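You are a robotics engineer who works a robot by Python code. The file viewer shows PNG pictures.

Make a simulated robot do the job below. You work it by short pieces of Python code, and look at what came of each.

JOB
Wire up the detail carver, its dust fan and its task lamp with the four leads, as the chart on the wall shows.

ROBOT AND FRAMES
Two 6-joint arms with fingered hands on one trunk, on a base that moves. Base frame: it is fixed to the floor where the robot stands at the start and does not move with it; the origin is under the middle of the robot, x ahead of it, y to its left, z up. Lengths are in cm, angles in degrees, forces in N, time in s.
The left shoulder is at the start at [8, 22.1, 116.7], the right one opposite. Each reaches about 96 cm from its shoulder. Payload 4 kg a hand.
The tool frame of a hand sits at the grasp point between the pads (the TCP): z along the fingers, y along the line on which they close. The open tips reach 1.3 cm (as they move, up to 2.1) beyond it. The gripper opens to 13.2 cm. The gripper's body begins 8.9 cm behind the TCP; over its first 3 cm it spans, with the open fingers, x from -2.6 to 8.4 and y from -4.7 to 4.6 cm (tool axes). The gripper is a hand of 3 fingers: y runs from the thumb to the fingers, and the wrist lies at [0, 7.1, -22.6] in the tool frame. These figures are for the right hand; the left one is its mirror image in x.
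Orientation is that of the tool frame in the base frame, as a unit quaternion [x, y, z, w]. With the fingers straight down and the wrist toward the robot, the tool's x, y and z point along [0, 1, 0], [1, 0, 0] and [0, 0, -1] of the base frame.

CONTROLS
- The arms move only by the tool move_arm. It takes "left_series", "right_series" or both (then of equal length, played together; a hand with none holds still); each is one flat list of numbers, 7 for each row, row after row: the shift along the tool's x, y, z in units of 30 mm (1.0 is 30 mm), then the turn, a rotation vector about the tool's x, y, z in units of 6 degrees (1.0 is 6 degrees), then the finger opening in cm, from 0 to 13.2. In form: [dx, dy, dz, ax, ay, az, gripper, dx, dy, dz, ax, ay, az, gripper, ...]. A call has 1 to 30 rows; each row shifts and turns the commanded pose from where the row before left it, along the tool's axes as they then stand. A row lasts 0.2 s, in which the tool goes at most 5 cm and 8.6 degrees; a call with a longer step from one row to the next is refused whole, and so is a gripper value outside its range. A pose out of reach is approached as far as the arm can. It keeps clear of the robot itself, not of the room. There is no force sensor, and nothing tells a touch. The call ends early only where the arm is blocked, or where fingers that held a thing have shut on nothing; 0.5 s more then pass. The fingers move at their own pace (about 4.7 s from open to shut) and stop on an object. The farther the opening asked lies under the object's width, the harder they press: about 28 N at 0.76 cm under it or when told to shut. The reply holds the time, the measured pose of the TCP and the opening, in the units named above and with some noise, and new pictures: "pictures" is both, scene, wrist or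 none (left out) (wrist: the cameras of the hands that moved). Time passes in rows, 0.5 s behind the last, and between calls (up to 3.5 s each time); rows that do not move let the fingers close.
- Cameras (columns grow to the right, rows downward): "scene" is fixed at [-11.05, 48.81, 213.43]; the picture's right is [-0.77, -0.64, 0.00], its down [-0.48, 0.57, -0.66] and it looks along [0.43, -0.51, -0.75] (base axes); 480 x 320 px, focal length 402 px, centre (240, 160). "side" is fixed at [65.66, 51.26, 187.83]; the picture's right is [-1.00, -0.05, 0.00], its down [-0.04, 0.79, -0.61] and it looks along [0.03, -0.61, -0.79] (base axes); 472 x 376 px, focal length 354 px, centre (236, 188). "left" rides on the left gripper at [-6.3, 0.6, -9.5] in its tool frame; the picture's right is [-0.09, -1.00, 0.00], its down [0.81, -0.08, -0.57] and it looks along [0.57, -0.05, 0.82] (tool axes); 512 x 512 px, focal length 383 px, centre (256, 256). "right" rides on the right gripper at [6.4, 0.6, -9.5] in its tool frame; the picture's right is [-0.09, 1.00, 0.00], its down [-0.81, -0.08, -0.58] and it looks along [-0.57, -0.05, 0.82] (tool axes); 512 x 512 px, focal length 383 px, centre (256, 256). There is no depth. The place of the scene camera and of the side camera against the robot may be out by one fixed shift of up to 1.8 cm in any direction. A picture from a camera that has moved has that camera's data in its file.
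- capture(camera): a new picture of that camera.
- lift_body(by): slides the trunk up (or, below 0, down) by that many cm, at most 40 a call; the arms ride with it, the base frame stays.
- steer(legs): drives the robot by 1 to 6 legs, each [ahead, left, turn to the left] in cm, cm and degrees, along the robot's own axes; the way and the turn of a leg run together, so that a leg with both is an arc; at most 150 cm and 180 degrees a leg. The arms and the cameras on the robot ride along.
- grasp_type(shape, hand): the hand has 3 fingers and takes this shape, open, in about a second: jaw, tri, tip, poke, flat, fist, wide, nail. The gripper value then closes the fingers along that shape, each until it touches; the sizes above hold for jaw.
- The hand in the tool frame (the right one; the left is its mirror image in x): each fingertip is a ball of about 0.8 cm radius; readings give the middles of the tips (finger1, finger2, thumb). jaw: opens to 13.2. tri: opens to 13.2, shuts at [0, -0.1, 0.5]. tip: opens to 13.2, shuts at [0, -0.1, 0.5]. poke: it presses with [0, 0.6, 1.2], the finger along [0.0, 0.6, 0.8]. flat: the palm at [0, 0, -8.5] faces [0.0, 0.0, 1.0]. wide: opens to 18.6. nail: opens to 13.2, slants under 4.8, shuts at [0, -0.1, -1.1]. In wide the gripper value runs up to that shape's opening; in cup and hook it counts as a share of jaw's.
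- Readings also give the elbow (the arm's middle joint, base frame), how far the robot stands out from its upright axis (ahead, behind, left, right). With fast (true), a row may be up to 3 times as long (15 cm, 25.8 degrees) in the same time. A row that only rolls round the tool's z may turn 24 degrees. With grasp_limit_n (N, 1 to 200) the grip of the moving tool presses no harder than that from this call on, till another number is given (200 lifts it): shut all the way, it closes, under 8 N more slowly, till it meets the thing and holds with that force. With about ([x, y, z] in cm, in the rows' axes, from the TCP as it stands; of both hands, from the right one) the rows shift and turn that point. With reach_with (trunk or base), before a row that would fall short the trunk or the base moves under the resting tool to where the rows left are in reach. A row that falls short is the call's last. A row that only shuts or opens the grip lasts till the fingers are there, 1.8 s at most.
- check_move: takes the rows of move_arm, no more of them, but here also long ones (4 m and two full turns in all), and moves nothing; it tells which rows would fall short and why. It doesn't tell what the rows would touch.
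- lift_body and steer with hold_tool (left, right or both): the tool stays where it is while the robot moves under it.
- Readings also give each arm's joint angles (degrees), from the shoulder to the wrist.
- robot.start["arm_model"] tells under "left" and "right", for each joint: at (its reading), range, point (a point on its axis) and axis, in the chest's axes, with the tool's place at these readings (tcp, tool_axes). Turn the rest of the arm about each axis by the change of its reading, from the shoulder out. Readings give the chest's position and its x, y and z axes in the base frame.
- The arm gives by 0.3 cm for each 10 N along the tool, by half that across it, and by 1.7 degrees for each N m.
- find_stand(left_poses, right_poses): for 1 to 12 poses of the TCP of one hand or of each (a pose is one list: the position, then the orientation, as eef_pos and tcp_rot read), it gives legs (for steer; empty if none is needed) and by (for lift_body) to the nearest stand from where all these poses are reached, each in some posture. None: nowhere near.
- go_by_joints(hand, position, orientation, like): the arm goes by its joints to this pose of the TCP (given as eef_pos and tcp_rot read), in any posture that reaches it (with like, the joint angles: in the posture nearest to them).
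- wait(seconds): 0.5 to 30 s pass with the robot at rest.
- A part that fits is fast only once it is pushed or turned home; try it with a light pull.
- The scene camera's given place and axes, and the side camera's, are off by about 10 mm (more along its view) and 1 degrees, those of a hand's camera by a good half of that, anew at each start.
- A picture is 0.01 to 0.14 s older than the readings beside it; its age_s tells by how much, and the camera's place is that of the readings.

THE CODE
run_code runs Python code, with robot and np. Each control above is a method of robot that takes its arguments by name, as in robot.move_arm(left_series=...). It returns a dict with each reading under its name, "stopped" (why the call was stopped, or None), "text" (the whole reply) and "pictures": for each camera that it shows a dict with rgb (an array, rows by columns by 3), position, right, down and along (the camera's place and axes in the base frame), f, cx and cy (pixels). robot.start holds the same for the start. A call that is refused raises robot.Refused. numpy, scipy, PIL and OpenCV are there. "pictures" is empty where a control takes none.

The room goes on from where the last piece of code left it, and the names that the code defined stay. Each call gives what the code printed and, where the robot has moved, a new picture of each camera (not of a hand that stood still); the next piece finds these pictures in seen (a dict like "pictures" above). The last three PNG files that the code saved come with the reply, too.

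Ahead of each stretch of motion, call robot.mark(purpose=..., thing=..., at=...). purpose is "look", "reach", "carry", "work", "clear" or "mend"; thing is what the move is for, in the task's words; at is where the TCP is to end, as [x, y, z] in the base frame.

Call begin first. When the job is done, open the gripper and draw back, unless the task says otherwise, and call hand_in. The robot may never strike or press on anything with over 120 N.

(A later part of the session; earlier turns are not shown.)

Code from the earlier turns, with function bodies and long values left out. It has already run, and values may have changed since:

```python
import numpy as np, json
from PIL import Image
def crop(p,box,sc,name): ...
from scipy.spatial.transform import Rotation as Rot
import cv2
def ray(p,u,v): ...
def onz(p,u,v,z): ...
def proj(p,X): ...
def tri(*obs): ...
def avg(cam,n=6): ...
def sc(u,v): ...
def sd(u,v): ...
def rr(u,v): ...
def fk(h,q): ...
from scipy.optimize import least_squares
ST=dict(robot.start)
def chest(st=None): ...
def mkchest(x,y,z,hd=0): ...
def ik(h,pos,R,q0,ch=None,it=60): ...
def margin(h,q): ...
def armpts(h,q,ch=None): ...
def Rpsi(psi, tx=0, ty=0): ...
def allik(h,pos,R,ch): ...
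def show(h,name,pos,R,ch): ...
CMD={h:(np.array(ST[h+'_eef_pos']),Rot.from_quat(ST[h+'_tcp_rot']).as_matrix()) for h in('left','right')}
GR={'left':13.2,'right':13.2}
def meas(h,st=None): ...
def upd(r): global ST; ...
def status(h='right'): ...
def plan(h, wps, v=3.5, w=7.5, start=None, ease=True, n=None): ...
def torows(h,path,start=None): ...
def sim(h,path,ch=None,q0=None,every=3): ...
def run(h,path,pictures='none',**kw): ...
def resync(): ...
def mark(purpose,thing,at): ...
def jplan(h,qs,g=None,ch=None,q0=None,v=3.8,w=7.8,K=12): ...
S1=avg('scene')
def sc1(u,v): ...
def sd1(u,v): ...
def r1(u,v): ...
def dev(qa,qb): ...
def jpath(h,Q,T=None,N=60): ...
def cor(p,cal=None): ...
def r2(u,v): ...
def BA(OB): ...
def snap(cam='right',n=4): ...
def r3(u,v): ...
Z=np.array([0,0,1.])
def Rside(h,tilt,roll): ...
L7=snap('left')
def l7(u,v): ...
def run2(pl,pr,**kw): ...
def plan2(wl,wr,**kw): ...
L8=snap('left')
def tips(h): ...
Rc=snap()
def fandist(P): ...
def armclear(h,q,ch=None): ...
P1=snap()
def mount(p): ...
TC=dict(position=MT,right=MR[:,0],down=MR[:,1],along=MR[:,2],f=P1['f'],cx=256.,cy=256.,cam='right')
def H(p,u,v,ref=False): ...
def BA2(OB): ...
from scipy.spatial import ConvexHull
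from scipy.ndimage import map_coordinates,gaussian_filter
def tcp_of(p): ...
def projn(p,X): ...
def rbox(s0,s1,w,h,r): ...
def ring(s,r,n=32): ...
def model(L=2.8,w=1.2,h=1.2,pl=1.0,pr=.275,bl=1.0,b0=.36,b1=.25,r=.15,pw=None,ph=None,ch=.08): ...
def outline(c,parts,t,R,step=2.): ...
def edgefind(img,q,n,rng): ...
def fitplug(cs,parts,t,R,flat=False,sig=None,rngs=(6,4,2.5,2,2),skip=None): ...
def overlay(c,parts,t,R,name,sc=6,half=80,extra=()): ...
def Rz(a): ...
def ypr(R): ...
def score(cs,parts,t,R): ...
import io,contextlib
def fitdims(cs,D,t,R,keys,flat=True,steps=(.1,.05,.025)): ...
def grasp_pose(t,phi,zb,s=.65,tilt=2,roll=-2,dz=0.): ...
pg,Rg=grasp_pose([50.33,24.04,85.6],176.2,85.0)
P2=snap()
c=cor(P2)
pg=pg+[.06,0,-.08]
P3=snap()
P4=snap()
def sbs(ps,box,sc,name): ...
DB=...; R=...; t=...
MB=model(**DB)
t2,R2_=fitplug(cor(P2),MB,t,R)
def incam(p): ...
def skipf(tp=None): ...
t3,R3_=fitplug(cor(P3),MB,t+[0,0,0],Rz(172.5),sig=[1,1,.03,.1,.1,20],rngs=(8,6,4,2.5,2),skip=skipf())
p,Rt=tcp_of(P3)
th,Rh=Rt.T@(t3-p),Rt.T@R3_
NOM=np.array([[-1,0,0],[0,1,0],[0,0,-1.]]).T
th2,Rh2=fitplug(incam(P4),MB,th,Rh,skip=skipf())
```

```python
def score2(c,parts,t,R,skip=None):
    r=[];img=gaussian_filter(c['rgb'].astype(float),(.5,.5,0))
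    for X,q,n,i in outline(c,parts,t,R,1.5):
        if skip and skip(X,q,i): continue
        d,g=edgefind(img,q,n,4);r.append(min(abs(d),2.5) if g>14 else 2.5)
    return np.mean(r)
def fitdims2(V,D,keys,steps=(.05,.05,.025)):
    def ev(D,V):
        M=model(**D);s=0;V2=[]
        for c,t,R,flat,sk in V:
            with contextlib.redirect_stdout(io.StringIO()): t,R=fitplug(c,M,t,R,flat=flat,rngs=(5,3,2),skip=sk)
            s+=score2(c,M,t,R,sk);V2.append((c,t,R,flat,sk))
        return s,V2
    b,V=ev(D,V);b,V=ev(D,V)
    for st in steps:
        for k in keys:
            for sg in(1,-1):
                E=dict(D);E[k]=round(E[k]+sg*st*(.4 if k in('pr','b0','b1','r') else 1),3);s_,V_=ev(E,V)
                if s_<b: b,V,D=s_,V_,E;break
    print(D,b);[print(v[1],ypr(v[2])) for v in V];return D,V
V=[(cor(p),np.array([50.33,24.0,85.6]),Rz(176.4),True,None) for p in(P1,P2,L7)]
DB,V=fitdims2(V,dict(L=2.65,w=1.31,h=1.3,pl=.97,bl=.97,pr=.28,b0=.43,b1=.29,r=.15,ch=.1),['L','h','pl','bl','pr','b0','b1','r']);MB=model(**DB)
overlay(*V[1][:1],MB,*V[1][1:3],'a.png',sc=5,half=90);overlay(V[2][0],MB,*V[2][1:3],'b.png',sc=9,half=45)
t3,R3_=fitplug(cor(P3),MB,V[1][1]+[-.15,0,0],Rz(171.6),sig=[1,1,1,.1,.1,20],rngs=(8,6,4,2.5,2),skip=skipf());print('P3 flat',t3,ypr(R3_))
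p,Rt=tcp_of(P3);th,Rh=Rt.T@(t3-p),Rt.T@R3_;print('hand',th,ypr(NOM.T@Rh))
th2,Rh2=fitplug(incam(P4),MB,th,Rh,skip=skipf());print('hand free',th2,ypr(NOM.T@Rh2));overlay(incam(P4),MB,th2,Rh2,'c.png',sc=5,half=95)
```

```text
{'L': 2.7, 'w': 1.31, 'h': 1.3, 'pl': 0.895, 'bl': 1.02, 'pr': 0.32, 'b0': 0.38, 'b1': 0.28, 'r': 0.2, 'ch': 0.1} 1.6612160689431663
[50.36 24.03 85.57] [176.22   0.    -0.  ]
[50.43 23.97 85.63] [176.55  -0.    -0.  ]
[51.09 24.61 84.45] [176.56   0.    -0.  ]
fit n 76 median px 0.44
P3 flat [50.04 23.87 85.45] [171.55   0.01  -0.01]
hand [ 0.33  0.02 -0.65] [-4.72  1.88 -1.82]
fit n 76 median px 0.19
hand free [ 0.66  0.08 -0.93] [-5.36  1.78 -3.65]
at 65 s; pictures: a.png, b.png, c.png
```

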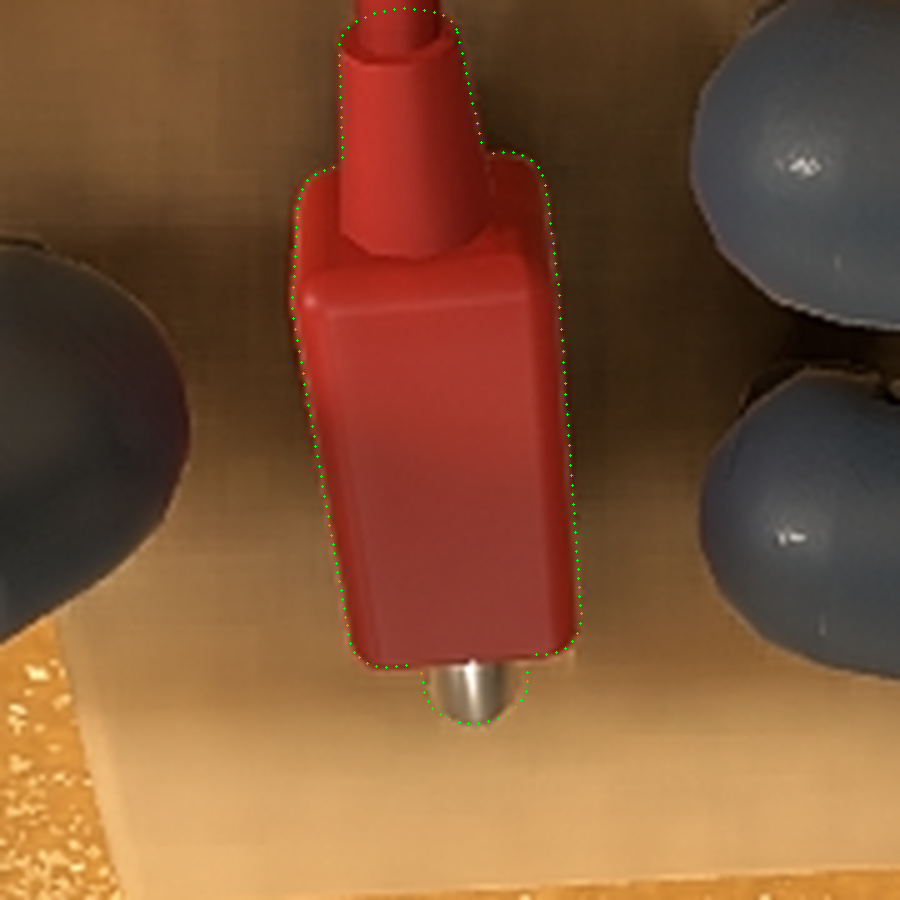

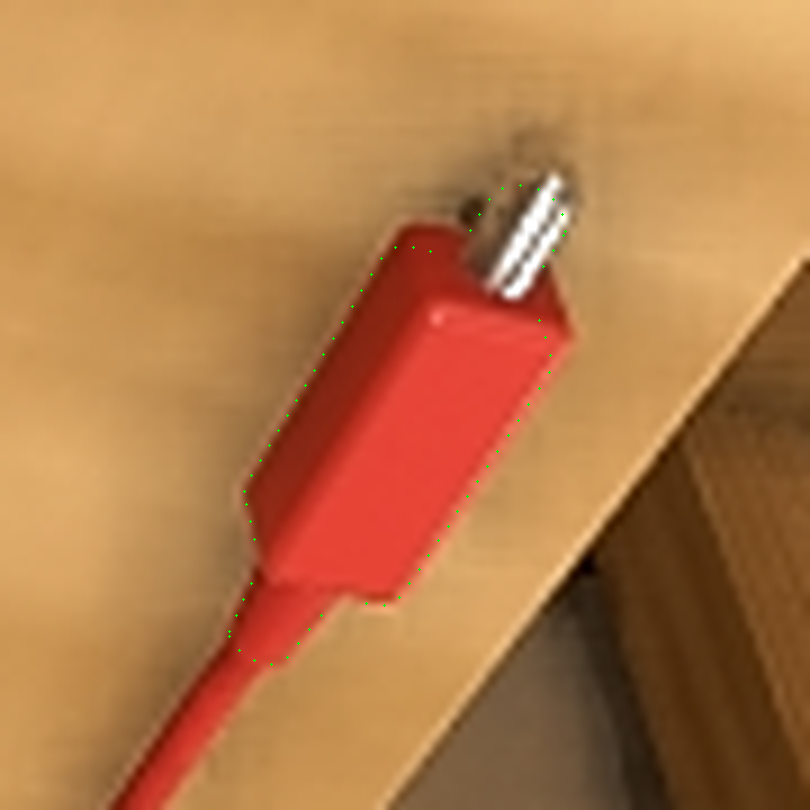

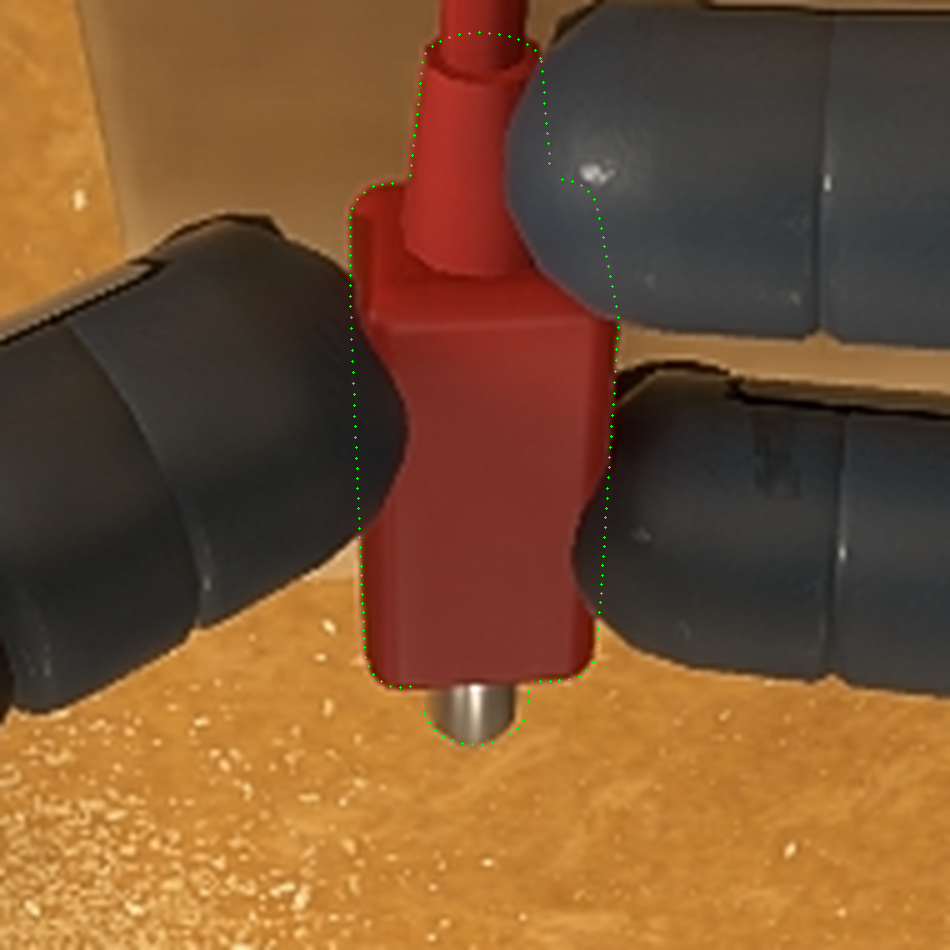

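```python
DB.update(pr=.275,pl=.95,b0=.41,r=.18);MB=model(**DB)
HP=fitplug(incam(P4),MB,th2,Rh2,skip=skipf());print(HP[0],ypr(NOM.T@HP[1]))
def onplane(c,u,v,P,n):
    o,d=ray(c,u,v);return o+d*((P-o)@n)/(d@n)
for uv in[(108,793),(200,727),(289,663)]: print(onplane(cor(S1),200+uv[0]/9,90+uv[1]/9,np.array([65.3,-17,90]),Rz(-5)[:,0]))
def hand_for(tip,Rp,D,HP):
    R=Rp@HP[1].T;return np.array(tip)-R@(HP[0]+HP[1]@[D['L']+D['pl'],0,0]),R
SK=np.array([64.5,-26.2,88.7]);RS_=Rz(-5)
pa,Ra_=hand_for(SK-6*RS_[:,0]+3.0*Z,RS_,DB,HP);print(pa,Ra_)
p0=CMD['right'][0]
wps=[((50.5,21,93),Rpsi(-75)),((53,11,95),Rpsi(-35,-5)),((55,0,95),Rpsi(0,-26)),((55.5,-11,95),Rpsi(30,-22)),((55.5,-20,94),Rpsi(62,-6)),(pa,Ra_)]
pr=plan('right',wps,v=3.5,w=8);print(len(pr));m=sim('right',pr,every=2)[1]
```

```text
fit n 74 median px 0.19
[ 0.59  0.08 -0.84] [-5.67  1.08 -4.78]
[ 64.96 -20.92  88.74]
[ 64.47 -26.47  88.7 ]
[ 63.99 -32.02  88.66]
[ 55.5  -25.36  90.87] [[-1.   -0.01  0.03]
 [-0.01  1.    0.08]
 [-0.03  0.08 -1.  ]]
26
0 [49.8 23.5 89.4] [-30.   8.   0.  83.  28. -63. 134.] e 0.0 m 38 elb [ 29.  -9. 116.] wr [ 51.  17. 112.]
2 [50.5 20.9 93. ] [-26.   6.   0.  91.  35. -77. 118.] e 0.0 m 38 elb [ 28. -11. 115.] wr [ 52.  14. 116.]
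4 [51.4 17.4 94.2] [-22.   6.   0.  93.  37. -90. 104.] e 0.0 m 25 elb [ 29. -11. 115.] wr [ 55.  12. 117.]
6 [52.5 13.3 94.9] [ -17.    6.    0.   95.   37. -104.   89.] e 0.0 m 11 elb [ 29. -11. 115.] wr [ 56.   9. 118.]
8 [53.4  9.3 95. ] [ -15.    4.    0.   98.   31. -113.   73.] e 0.0 m 2 elb [ 28. -12. 115.] wr [ 56.   7. 118.]
10 [54.3  5.2 95. ] [ -13.   -1.    0.  104.   21. -116.   56.] e 0.0 m -1 elb [ 26. -14. 115.] wr [ 54.   4. 119.]
12 [54.9  0.8 95. ] [ -10.   -7.    0.  110.    9. -116.   36.] e 0.0 m -1 elb [ 22. -16. 114.] wr [ 52.   1. 118.]
14 [55.3 -4.7 95. ] [  -0.  -10.    0.  113.    2. -118.    8.] e 0.0 m -3 elb [ 20. -17. 115.] wr [ 53.  -5. 118.]
16 [ 55.5 -10.4  95. ] [  11.  -10.    0.  113.   -7. -120.  -22.] e 0.0 m -5 elb [ 20. -17. 115.] wr [ 54. -11. 119.]
18 [ 55.5 -14.8  94.8] [  17.   -8.    0.  111.  -18. -120.  -45.] e 0.0 m -5 elb [ 22. -16. 114.] wr [ 56. -14. 118.]
20 [ 55.5 -18.6  94.3] [  19.   -6.    0.  107.  -29. -117.  -65.] e 0.0 m -2 elb [ 23. -16. 114.] wr [ 57. -16. 118.]
22 [ 55.5 -21.9  93.3] [  22.   -6.    0.  106.  -35. -107.  -81.] e 0.0 m 8 elb [ 23. -16. 114.] wr [ 57. -17. 116.]
24 [ 55.5 -24.7  91.4] [ 26.  -9.   0. 105. -35. -92. -95.] e 0.0 m 23 elb [ 21. -16. 115.] wr [ 55. -20. 115.]
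25 [ 55.5 -25.4  90.9] [ 27.  -9.   0. 105. -35. -89. -99.] e 0.0 m 26 elb [ 21. -16. 115.] wr [ 55. -20. 114.]
at 65 s; pictures: none, as the robot has not moved
```

```python
from scipy.ndimage import gaussian_filter1d
def relax(h,path,lim=108,ch=None,q0=None):
    path=list(path);C=(ch or chest())[1]
    for it in range(12):
        q=np.array(q0 if q0 is not None else ST[h+'_joint angles'],float);V=[];worst=0
        for p,R,g in path:
            q,e=ik(h,p,R,q,ch);d=max(0,-lim-q[5]);worst=max(worst,d);V.append(C@fk(h,q)[3][5]*np.radians(d))
        if worst<1.5: break
        V=gaussian_filter1d(np.array(V),1.3,axis=0,mode='constant')*1.3;V[-1]=0
        path=[(p,Rot.from_rotvec(v).as_matrix()@R,g) for (p,R,g),v in zip(path,V)]
    return path
def go(wps,h='right',v=3.8,w=8,every=4,do=True,minclear=.5,**kw):
    pr=plan(h,wps,v=v,w=w);p2=relax(h,pr)
    if any(not np.allclose(a[1],b[1]) for a,b in zip(pr,p2)): pr=plan(h,p2,v=v,w=w)
    q,m=sim(h,pr,every=every);q=np.array(ST[h+'_joint angles'],float);cl=99
    for p,R,g in pr: q,e=ik(h,p,R,q);cl=min(cl,armclear(h,q))
    sub=pr if len(pr)<=30 else pr[::-1][::2][::-1]
    t=robot.check_move(**{h+'_series':sum(torows(h,sub),[])})['text'].split('\n')[0]
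    print('rows',len(pr),'margin',round(m,1),'arm-fan',round(cl,1),t)
    if do and m>1 and cl>minclear and 'every row' in t: return run(h,pr,**kw)
    print('NOT RUN');return False
mark('carry','red lead, first plug to power pack 24 V',pa)
go(wps,v=3.5,grasp_limit_n=24)
P5=snap();crop(P5,(0,0,512,512),2,'a.png')
```

```text
0 [49.8 23.5 89.4] [-30.   8.   0.  83.  28. -63. 134.] e 0.0 m 38 elb [ 29.  -9. 116.] wr [ 51.  17. 112.]
4 [51.5 17.3 94.2] [-21.   6.   0.  93.  37. -91. 103.] e 0.0 m 24 elb [ 29. -11. 115.] wr [ 55.  12. 117.]
8 [53.5  8.8 95. ] [ -14.   -0.    0.  103.   30. -108.   71.] e 0.0 m 7 elb [ 26. -14. 115.] wr [ 54.   5. 118.]
12 [54.9  1.1 95. ] [ -11.  -13.    0.  114.   10. -103.   37.] e 0.0 m 12 elb [ 19. -18. 115.] wr [ 48.  -1. 118.]
16 [55.5 -9.  95. ] [   8.  -20.    0.  119.   -4. -101.  -14.] e 0.0 m 14 elb [ 14. -18. 116.] wr [ 48. -11. 117.]
20 [ 55.5 -16.5  94.6] [  17.  -15.    0.  116.  -22. -105.  -53.] e 0.0 m 10 elb [ 17. -16. 115.] wr [ 51. -15. 118.]
24 [ 55.5 -23.2  92.6] [ 24.  -8.   0. 106. -35. -99. -88.] e 0.0 m 16 elb [ 21. -16. 114.] wr [ 56. -18. 116.]
26 [ 55.5 -25.4  90.9] [ 27.  -9.   0. 105. -35. -89. -99.] e 0.0 m 26 elb [ 21. -16. 115.] wr [ 55. -20. 114.]
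rows 27 margin 7.3 arm-fan 13.2 every row is in reach
right t 70.5 pos [ 55.56 -25.6   90.87] err [ 0.06 -0.24 -0.  ] rot err [ 0.27 -0.08 -0.16] grip 0.86 q [27.7, -9.4, 0.0, 104.8, -34.5, -88.4, -98.8] chest [7.95, 2.05, 152.14] base [7.83, 1.92, 20.1] 
  tips [[1.18, 1.03, -1.08], [-1.22, 1.17, -1.09], [-0.02, -1.09, -1.42]]
at 71 s; pictures: scene, right, side, a.png
```

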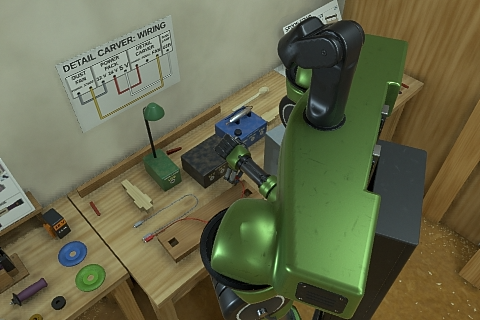

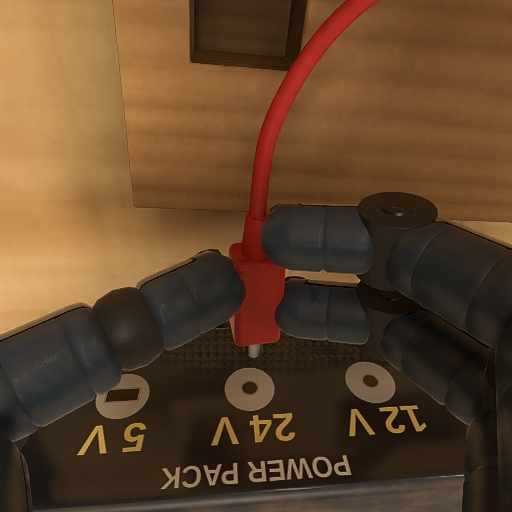

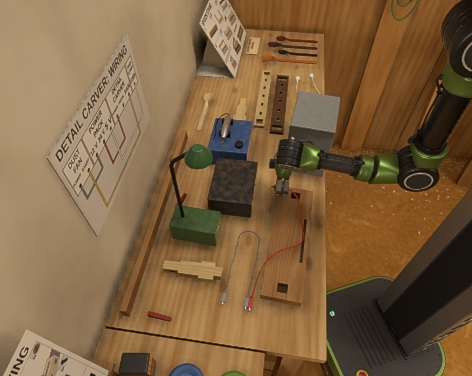

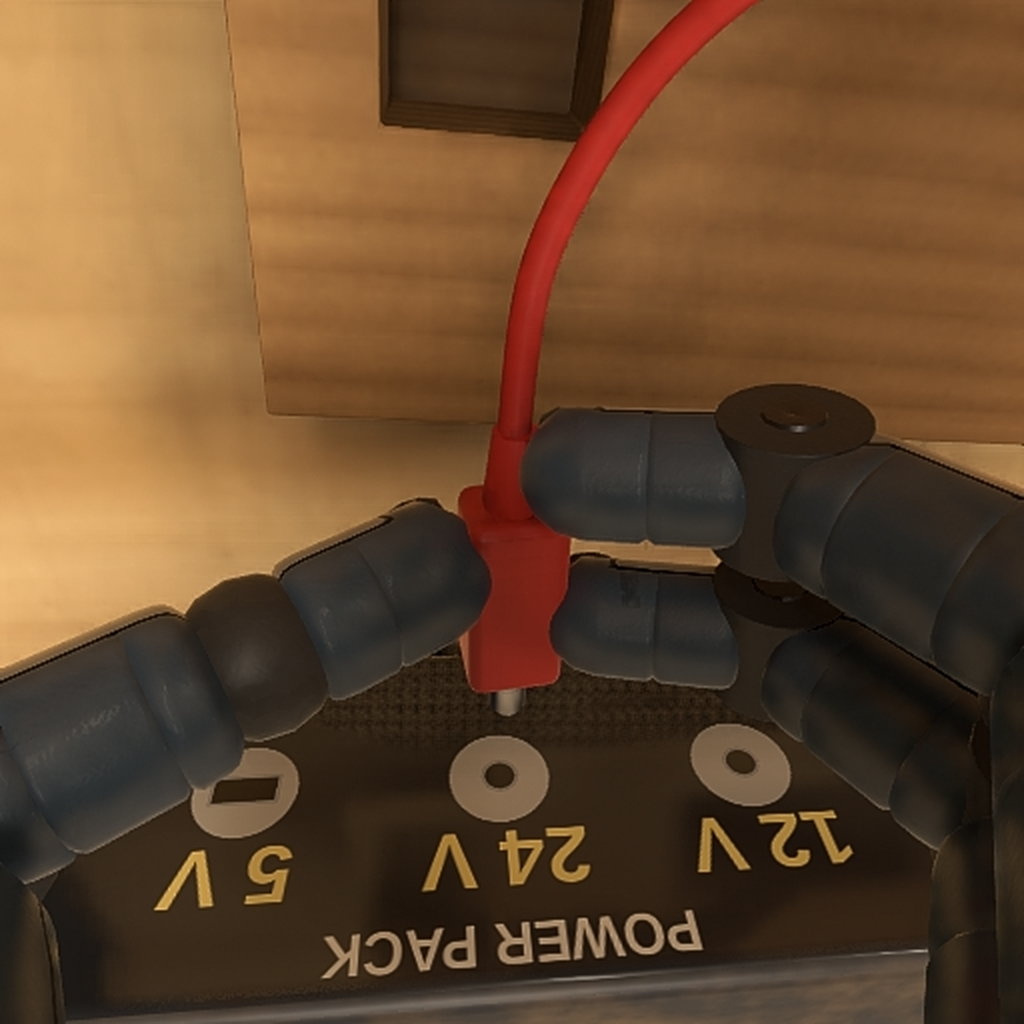

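```python
def ellipse(p,u,v,a,b,th=0,skip=None):
    img=gaussian_filter(p['rgb'].astype(float),(.5,.5,0));E=((u,v),(2*a,2*b),th)
    for rng in(5,3,2):
        (u,v),(A,B_),th=E;R=Rz(th)[:2,:2];P=[]
        for t in np.arange(72)*np.pi/36:
            q=np.array([u,v])+R@[A/2*np.cos(t),B_/2*np.sin(t)];n=R@[B_*np.cos(t),A*np.sin(t)];n/=np.linalg.norm(n)
            if skip and skip(q): continue
            d,g=edgefind(img,q,n,rng)
            if g>20: P.append(q+d*n)
        P=np.array(P);E=cv2.fitEllipse(np.float32(P))
    return E,P
def fitring(c,X,phi,rad,rngs=(6,4,2,2),skip=None,freeyaw=False):
    img=gaussian_filter(c['rgb'].astype(float),(.5,.5,0));x=np.r_[X,phi];lum=img.mean(2)
    for rng in rngs:
        L=ring(0,rad,90);U=projn(c,x[:3]+L@Rz(x[3]).T);T=np.roll(U,-1,0)-np.roll(U,1,0);N=np.c_[T[:,1],-T[:,0]];N/=np.linalg.norm(N,axis=1)[:,None]
        if (N[0]@(U[0]-U.mean(0)))<0: N=-N
        E=[]
        for l,q,n in zip(L,U,N):
            if skip and skip(q): continue
            d,g=edgefind(img,q,n,rng)
            if g>20: E.append((l,q+d*n,n))
        l,Q,N=[np.array(a) for a in zip(*E)]
        s=least_squares(lambda x:np.r_[((projn(c,x[:3]+l@Rz(x[3]).T)-Q)*N).sum(1)/.4,np.full(10,(x[3]-phi)/(30 if freeyaw else .01))],x,loss='cauchy');x=s.x
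    print('ring',x,'n',len(l),'med',round(np.median(np.abs(s.fun[:-10]))*.4,2));return x[:3]
c=cor(P5)
e24=ellipse(P5,249.5,389,25,21.5)[0];e12=ellipse(P5,370,382,25,20)[0];h24=ellipse(P5,249.5,387.5,8,6.5)[0];h12=ellipse(P5,370,381,8,6.5)[0];print(e24,e12,h24,h12,sep='\n')
a=onz(c,*h24[0],88.7);b=onz(c,*h12[0],88.7);d=onz(c,122.5,395,88.7);print(a,b,d,np.degrees(np.arctan2(*(b-d)[1::-1]))-90)
print(tri((c,*h24[0]),(cor(Rc),19.5,246)),tri((c,*h12[0]),(cor(Rc),34.5,248)),tri((c,122.5,395),(cor(L8),377.5,467.5)))
for rad in(1.05,1.1,1.15): fitring(c,a,-5,rad,freeyaw=True)
HP=fitplug(incam(P5),MB,HP[0],HP[1]@Rot.from_euler('x',-14,degrees=True).as_matrix(),skip=skipf());print(HP[0],ypr(NOM.T@HP[1]),HP[0]+HP[1]@[3.65,0,0]);overlay(incam(P5),MB,*HP,'c.png',sc=5,half=95)
D5=snap('side');crop(D5,(205,220,315,330),8,'b.png')
```

```text
((249.58030700683594, 389.31195068359375), (43.36372375488281, 49.848228454589844), 91.22298431396484)
((370.3960876464844, 382.4282531738281), (38.313987731933594, 52.649314880371094), 116.47564697265625)
((249.8425750732422, 387.8851623535156), (12.64700698852539, 14.89765739440918), 90.5881576538086)
((370.39385986328125, 381.0597839355469), (11.383065223693848, 15.579850196838379), 114.51950073242188)
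[ 64.88 -26.35  88.7 ] [ 65.47 -20.55  88.7 ] [ 64.29 -32.15  88.7 ] -5.818601247879556
(array([ 64.07, -26.32,  89.22]), [0.0443031117115827, 0.04430311171159727]) (array([ 64.67, -20.79,  89.18]), [0.053219921937404636, 0.05321992193739165]) (array([ 63.61, -31.69,  89.02]), [0.23831057076874015, 0.23831057076873918])
ring [ 63.29 -26.31  89.83  -5.74] n 90 med 0.06
ring [ 63.95 -26.33  89.36  -5.74] n 90 med 0.06
ring [ 64.62 -26.35  88.9   -5.74] n 90 med 0.06
fit n 74 median px 0.23
[ 0.61  0.12 -0.93] [-6.31 -0.79 -9.13] [-3.02 -0.28 -0.98]
at 71 s; pictures: c.png, b.png
```

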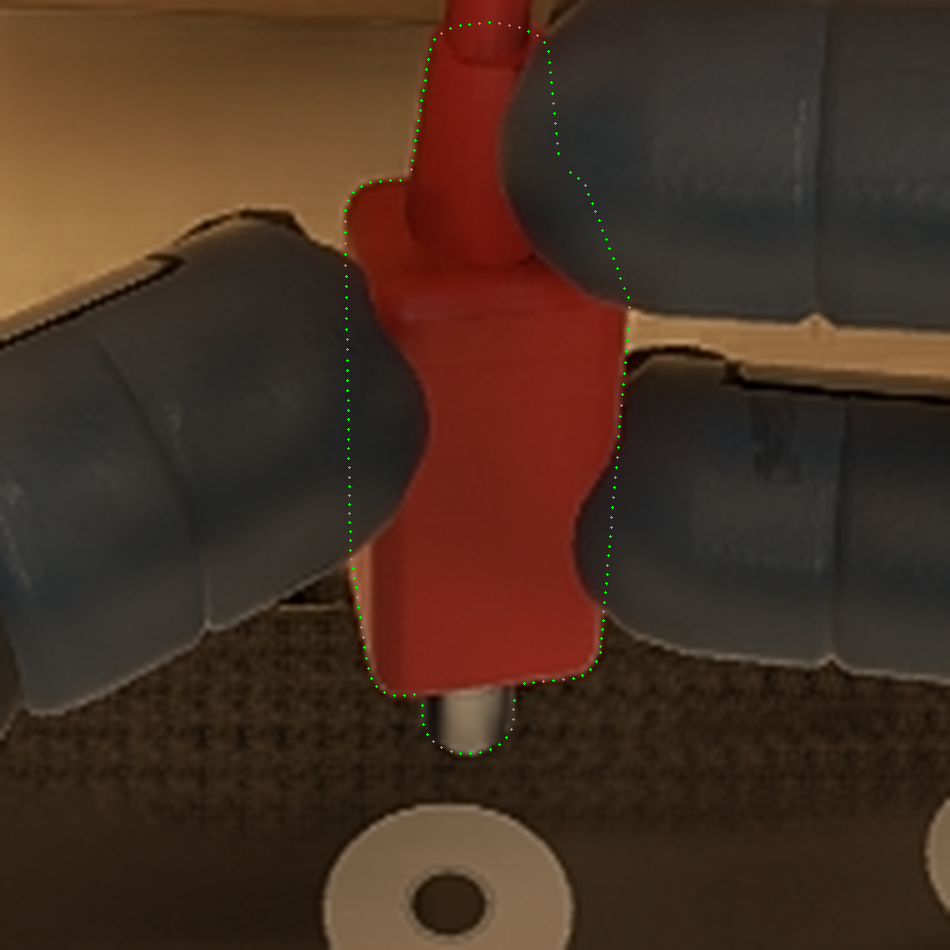

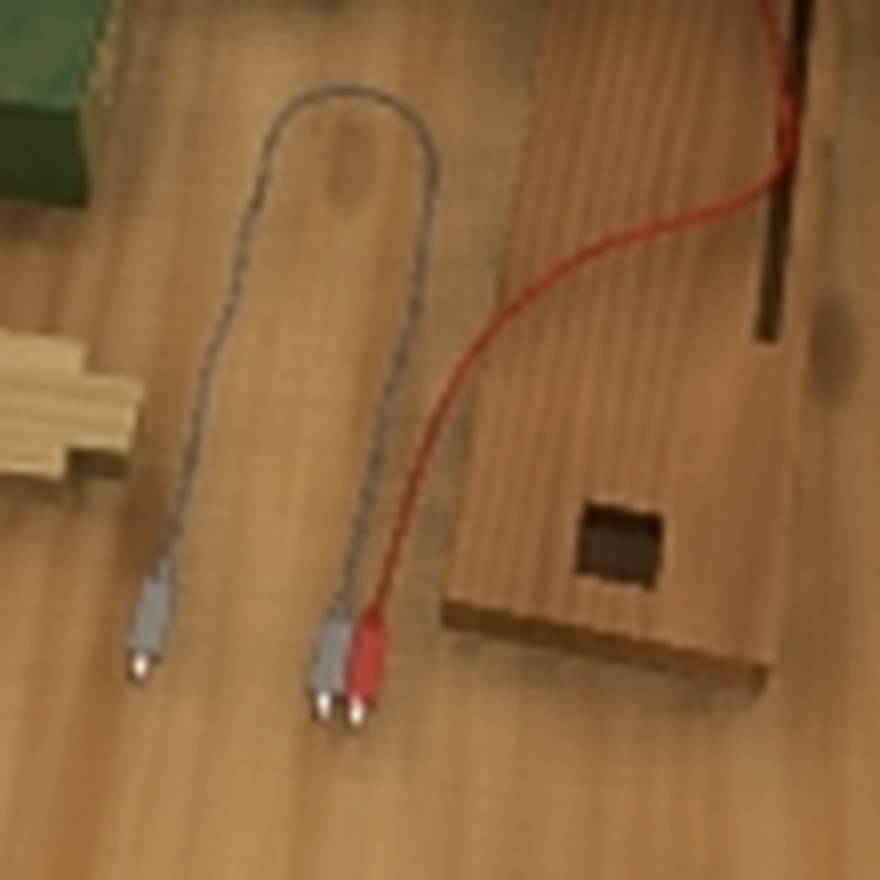

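```python
SK=np.array([64.0,-26.33,89.3]);PH=-5.8
def hand_round(tip,phi,D,HP,roll=0,pitch=0):
    # round pin: keep the hand's own roll at 'roll'
    r=ypr(NOM.T@HP[1])[2]
    return hand_for(tip,Rz(phi)@Rot.from_euler('YX',[pitch,r+roll],degrees=True).as_matrix(),D,HP)
pa,Ra_=hand_round(SK-.7*Rz(PH)[:,0],PH,DB,HP)
off=tcp_of(P5)[0]-CMD['right'][0];print(off)
p0=CMD['right'][0]
go([(p0+(pa-p0)*[.55,.55,.75],Ra_),(pa-.6*off,Ra_)],v=1.3,every=0)
def relsock(P,D,M,rad=1.1,name='a.png',sk=None,fitp=True,sig=None):
    global HP
    c=cor(P);p,Rt=tcp_of(P)
    if fitp: HP=fitplug(incam(P),M,*HP,skip=skipf(),sig=sig)
    hull=[np.float32(u[ConvexHull(u).vertices]) for u in(projn(incam(P),HP[0]+m@HP[1].T) for m in M)];sf=skipf()
    skip=lambda q: any(cv2.pointPolygonTest(h_,tuple(map(float,q)),True)>-4 for h_ in hull) or sf(0,q,0) or (sk and sk(q))
    S=fitring(c,SK,PH,rad,rngs=(9,6,4,2,2),skip=skip)
    tip=p+Rt@(HP[0]+HP[1]@[D['L']+D['pl'],0,0]);Rp=Rt@HP[1]
    print('in hand',HP[0],ypr(NOM.T@HP[1]),'tip',HP[0]+HP[1]@[D['L']+D['pl'],0,0]);print('tip rel socket',(tip-S)@Rz(PH),'ypr',ypr(Rz(PH).T@Rp),'tcp-cmd',(p-CMD['right'][0])@Rz(PH))
    overlay(c,M,p+Rt@HP[0],Rp,name,sc=5,half=105,extra=S+ring(0,rad,60)@Rz(PH).T);return S,tip,Rp
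P6=snap();S,tip,Rp=relsock(P6,DB,MB)
```

```text
[ 0.05 -0.24  0.01]
rows 6 margin 26.4 arm-fan 12.5 every row is in reach
right t 72.2 pos [ 60.26 -25.99  88.19] err [ 0.02 -0.13 -0.17] rot err [ 0.03  0.01 -0.05] grip 0.86 q [24.3, -0.8, 0.0, 90.9, -39.8, -87.5, -94.1] chest [8.04, 1.92, 152.28] base [7.83, 1.92, 20.1] 
  tips [[1.18, 1.03, -1.08], [-1.22, 1.17, -1.09], [-0.02, -1.09, -1.42]]
fit n 72 median px 0.22
ring [ 64.1  -26.24  89.27  -5.8 ] n 75 med 0.06
in hand [ 0.61  0.12 -0.93] [ -6.43  -0.44 -10.4 ] tip [-3.02 -0.29 -0.95]
tip rel socket [-0.65  0.05 -0.19] ypr [ -0.1    0.32 -10.32] tcp-cmd [ 0.18  0.01 -0.19]
at 72 s; pictures: scene, right, side, a.png
```

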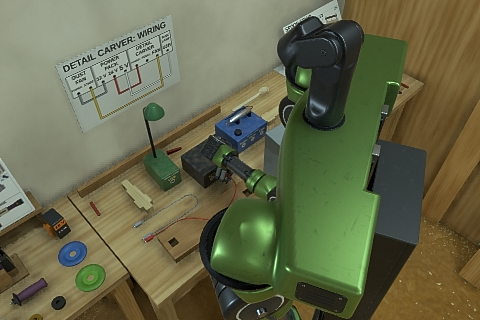

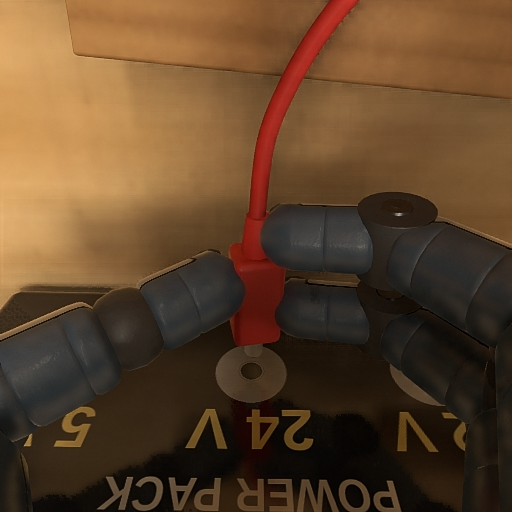

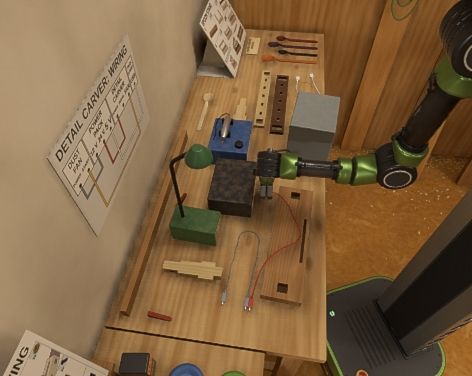

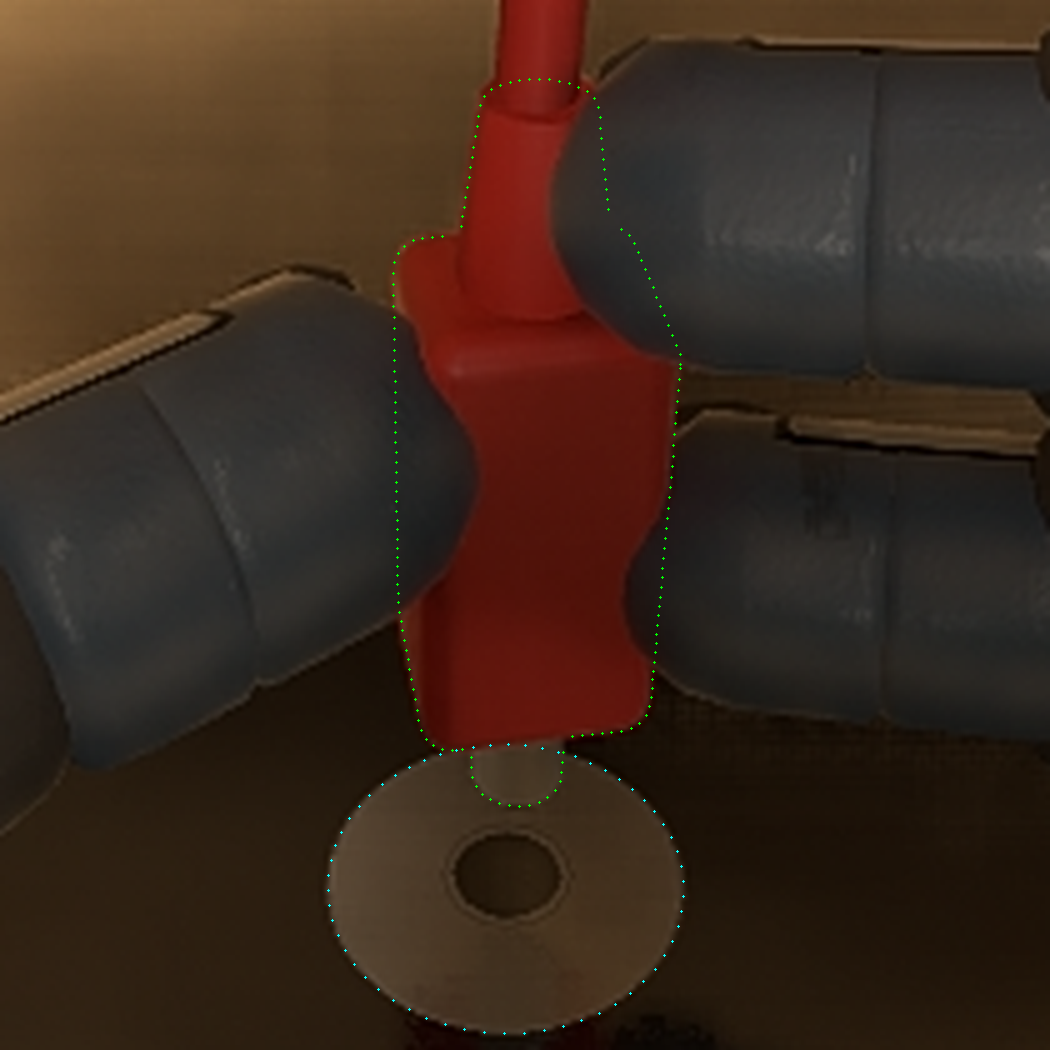

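```python
def nudge(ds,R=None,g=None,**kw):
    p0,R0_=CMD['right'];return run('right',[(p0+Rz(PH)@np.array(d,float),R0_ if R is None else R,GR['right'] if g is None else g) for d in ds],**kw)
mark('work','red lead, first plug into power pack 24 V',CMD['right'][0]+1.7*Rz(PH)[:,0])
nudge([(.25,-.05,.17),(.5,-.05,.17)])
P7=snap();S,tip,Rp=relsock(P7,DB,MB,sig=[.1,.1,.1,3,3,3])
```

```text
right t 73.0 pos [ 60.78 -26.02  88.41] err [ 0.05 -0.06 -0.12] rot err [ 0.03 -0.1   0.06] grip 0.86 q [24.4, 0.0, 0.0, 90.3, -39.7, -87.6, -94.3] chest [8.03, 1.92, 152.28] base [7.83, 1.92, 20.1] 
  tips [[1.18, 1.03, -1.08], [-1.22, 1.17, -1.09], [-0.02, -1.09, -1.42]]
fit n 72 median px 0.21
ring [ 63.92 -26.18  89.41  -5.8 ] n 64 med 0.06
in hand [ 0.6   0.12 -0.9 ] [ -6.41  -0.98 -10.97] tip [-3.02 -0.29 -0.96]
tip rel socket [-0.14 -0.02 -0.01] ypr [ -0.18  -0.26 -10.88] tcp-cmd [ 0.01  0.04 -0.05]
at 73 s; pictures: scene, right, side, a.png
```

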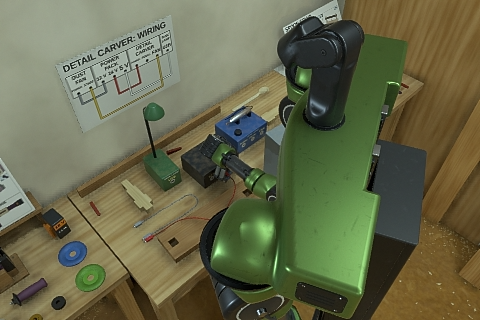

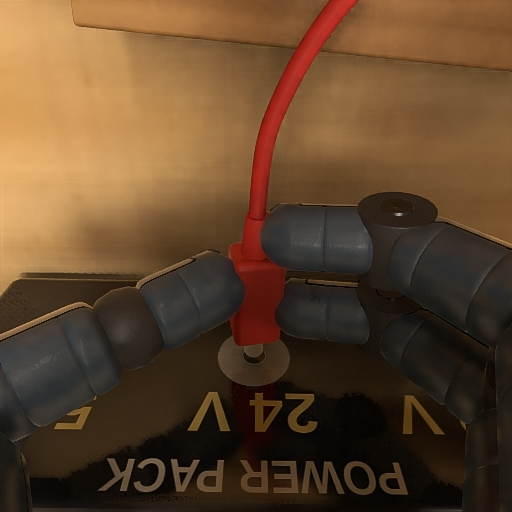

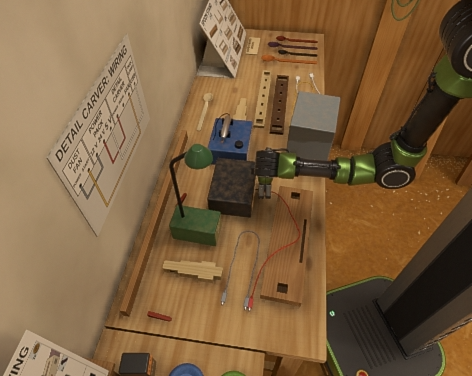

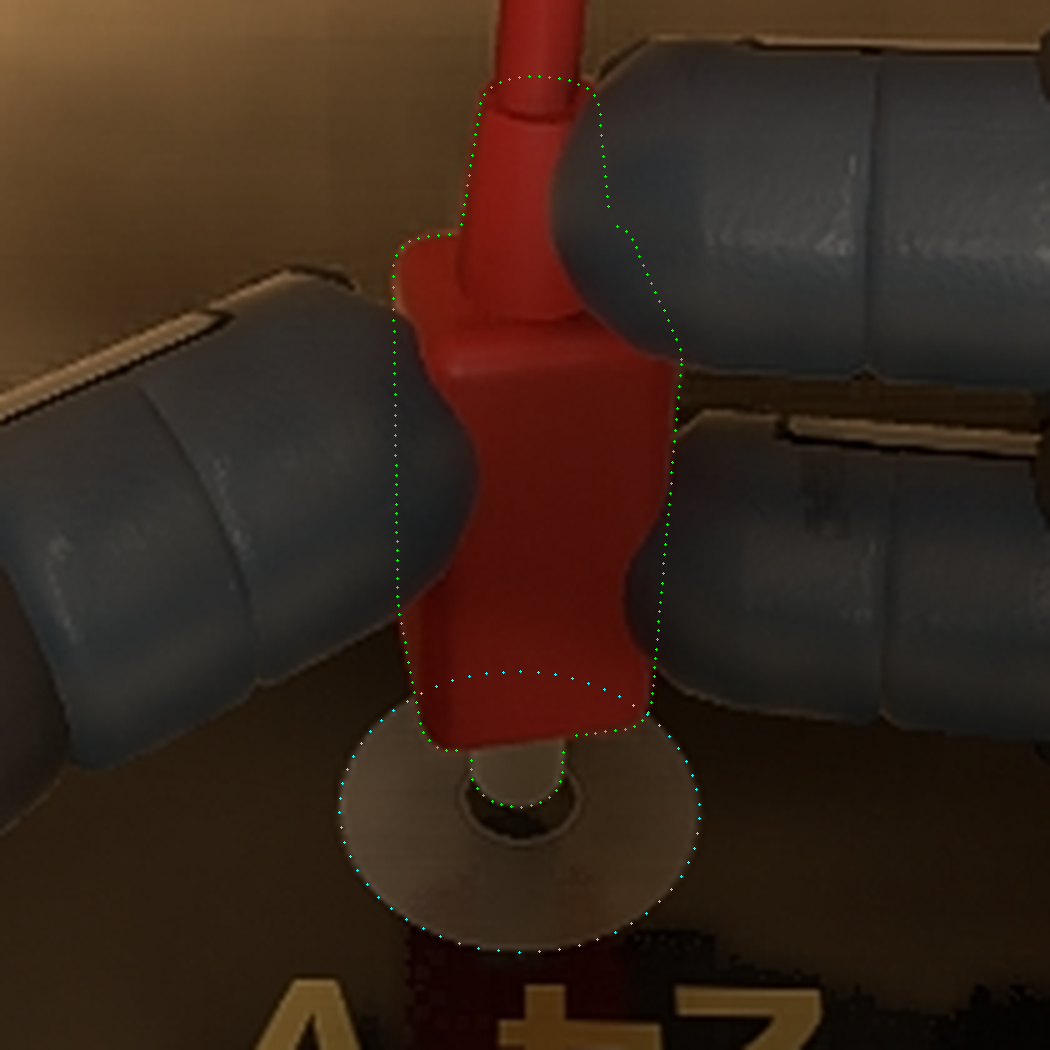

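```python
nudge([(.25,0,0),(.5,0,0),(.7,0,0)])
P8=snap();S,tip,Rp=relsock(P8,DB,MB,sig=[.1,.1,.1,3,3,3])
```

```text
right t 73.8 pos [ 61.25 -26.07  88.41] err [-0.18 -0.04 -0.12] rot err [ 0.15  0.01 -0.05] grip 0.82 q [24.5, 0.8, 0.0, 89.2, -39.7, -87.4, -94.4] chest [8.0, 1.96, 152.16] base [7.82, 1.92, 20.1] 
  tips [[1.18, 1.03, -1.08], [-1.22, 1.17, -1.09], [-0.02, -1.09, -1.42]]
fit n 73 median px 0.24
ring [ 64.   -26.29  89.28  -5.8 ] n 59 med 0.07
in hand [ 0.64  0.13 -0.91] [ -5.64   0.01 -11.55] tip [-3.   -0.23 -0.91]
tip rel socket [ 0.27 -0.01 -0.11] ypr [  0.68   0.81 -11.42] tcp-cmd [-0.16 -0.1  -0.23]
at 74 s; pictures: scene, right, side, a.png
```

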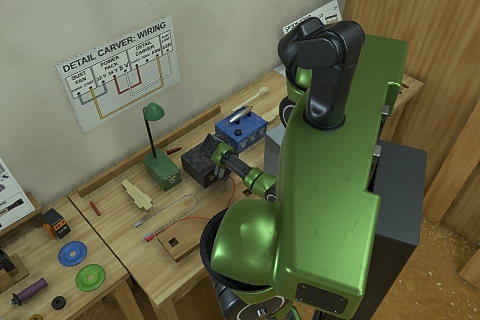

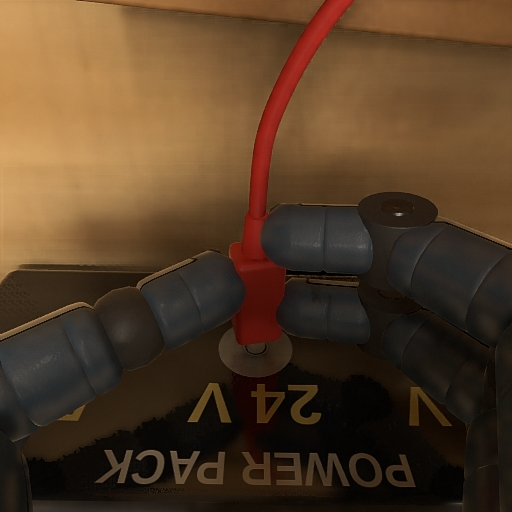

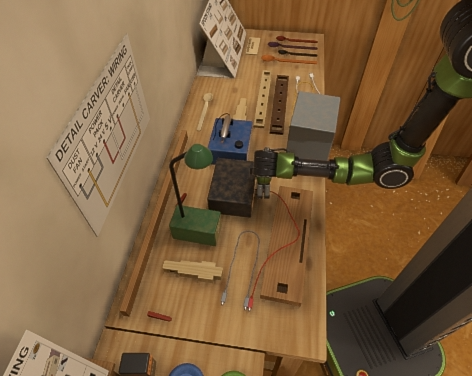

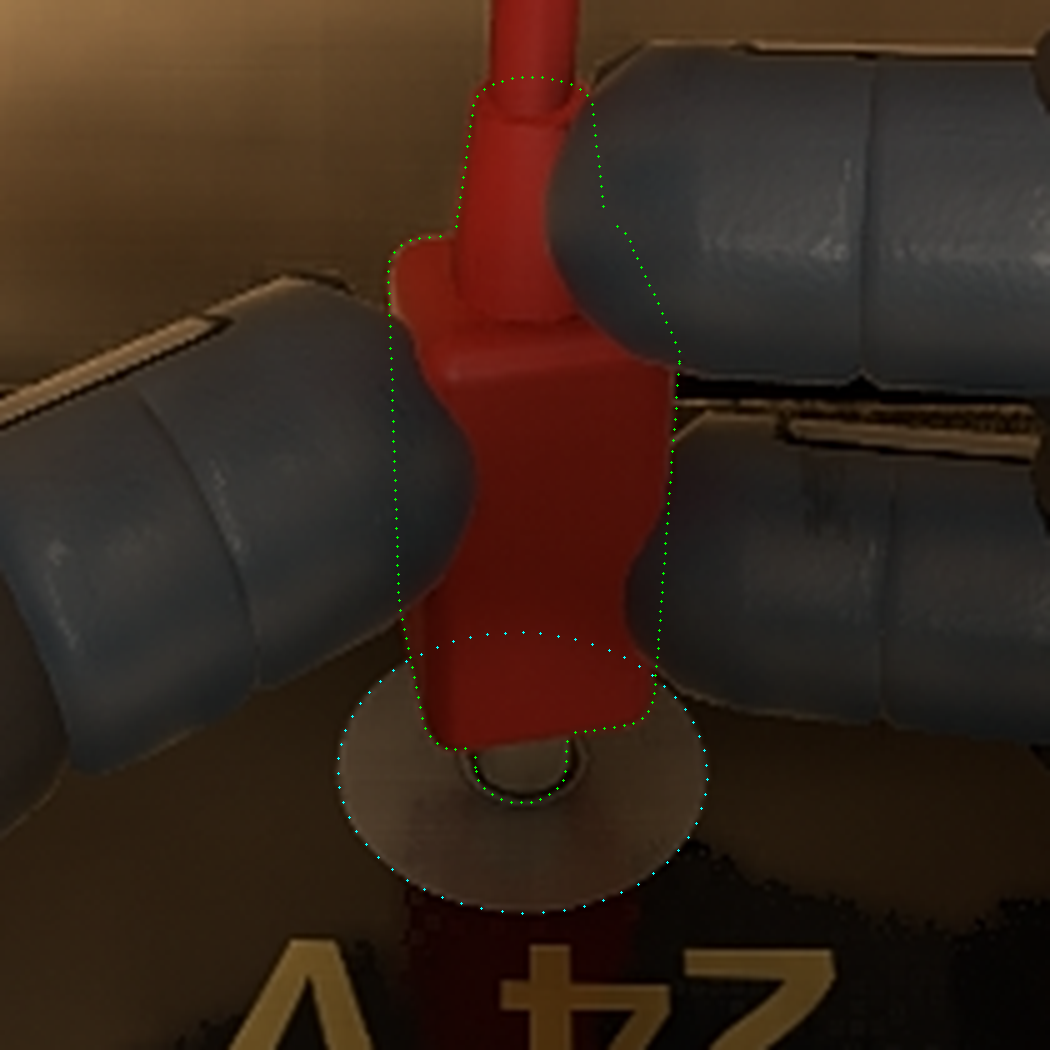

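```python
nudge([(.25,0,.05),(.5,0,.05),(.75,0,.05),(.9,0,.05)])
P9=snap();S,tip,Rp=relsock(P9,DB,MB,sig=[.1,.1,.1,3,3,3])
```

```text
right t 75.2 pos [ 61.82 -26.19  88.49] err [-0.5  -0.07 -0.09] rot err [0.15 0.13 0.06] grip 0.81 q [24.6, 2.0, 0.0, 87.8, -39.7, -87.3, -94.4] chest [7.97, 1.9, 152.24] base [7.82, 1.92, 20.1] 
  tips [[1.07, 1.14, -1.05], [-1.22, 1.17, -1.09], [-0.07, -1.03, -1.52]]
fit n 53 median px 0.21
ring [ 63.97 -26.17  89.31  -5.8 ] n 38 med 0.12
in hand [ 0.67  0.15 -0.89] [ -5.11  -0.29 -11.57] tip [-2.97 -0.18 -0.91]
tip rel socket [ 0.94  0.04 -0.07] ypr [  1.25   0.54 -11.54] tcp-cmd [-0.4   0.01 -0.2 ]
at 75 s; pictures: scene, right, side, a.png
```

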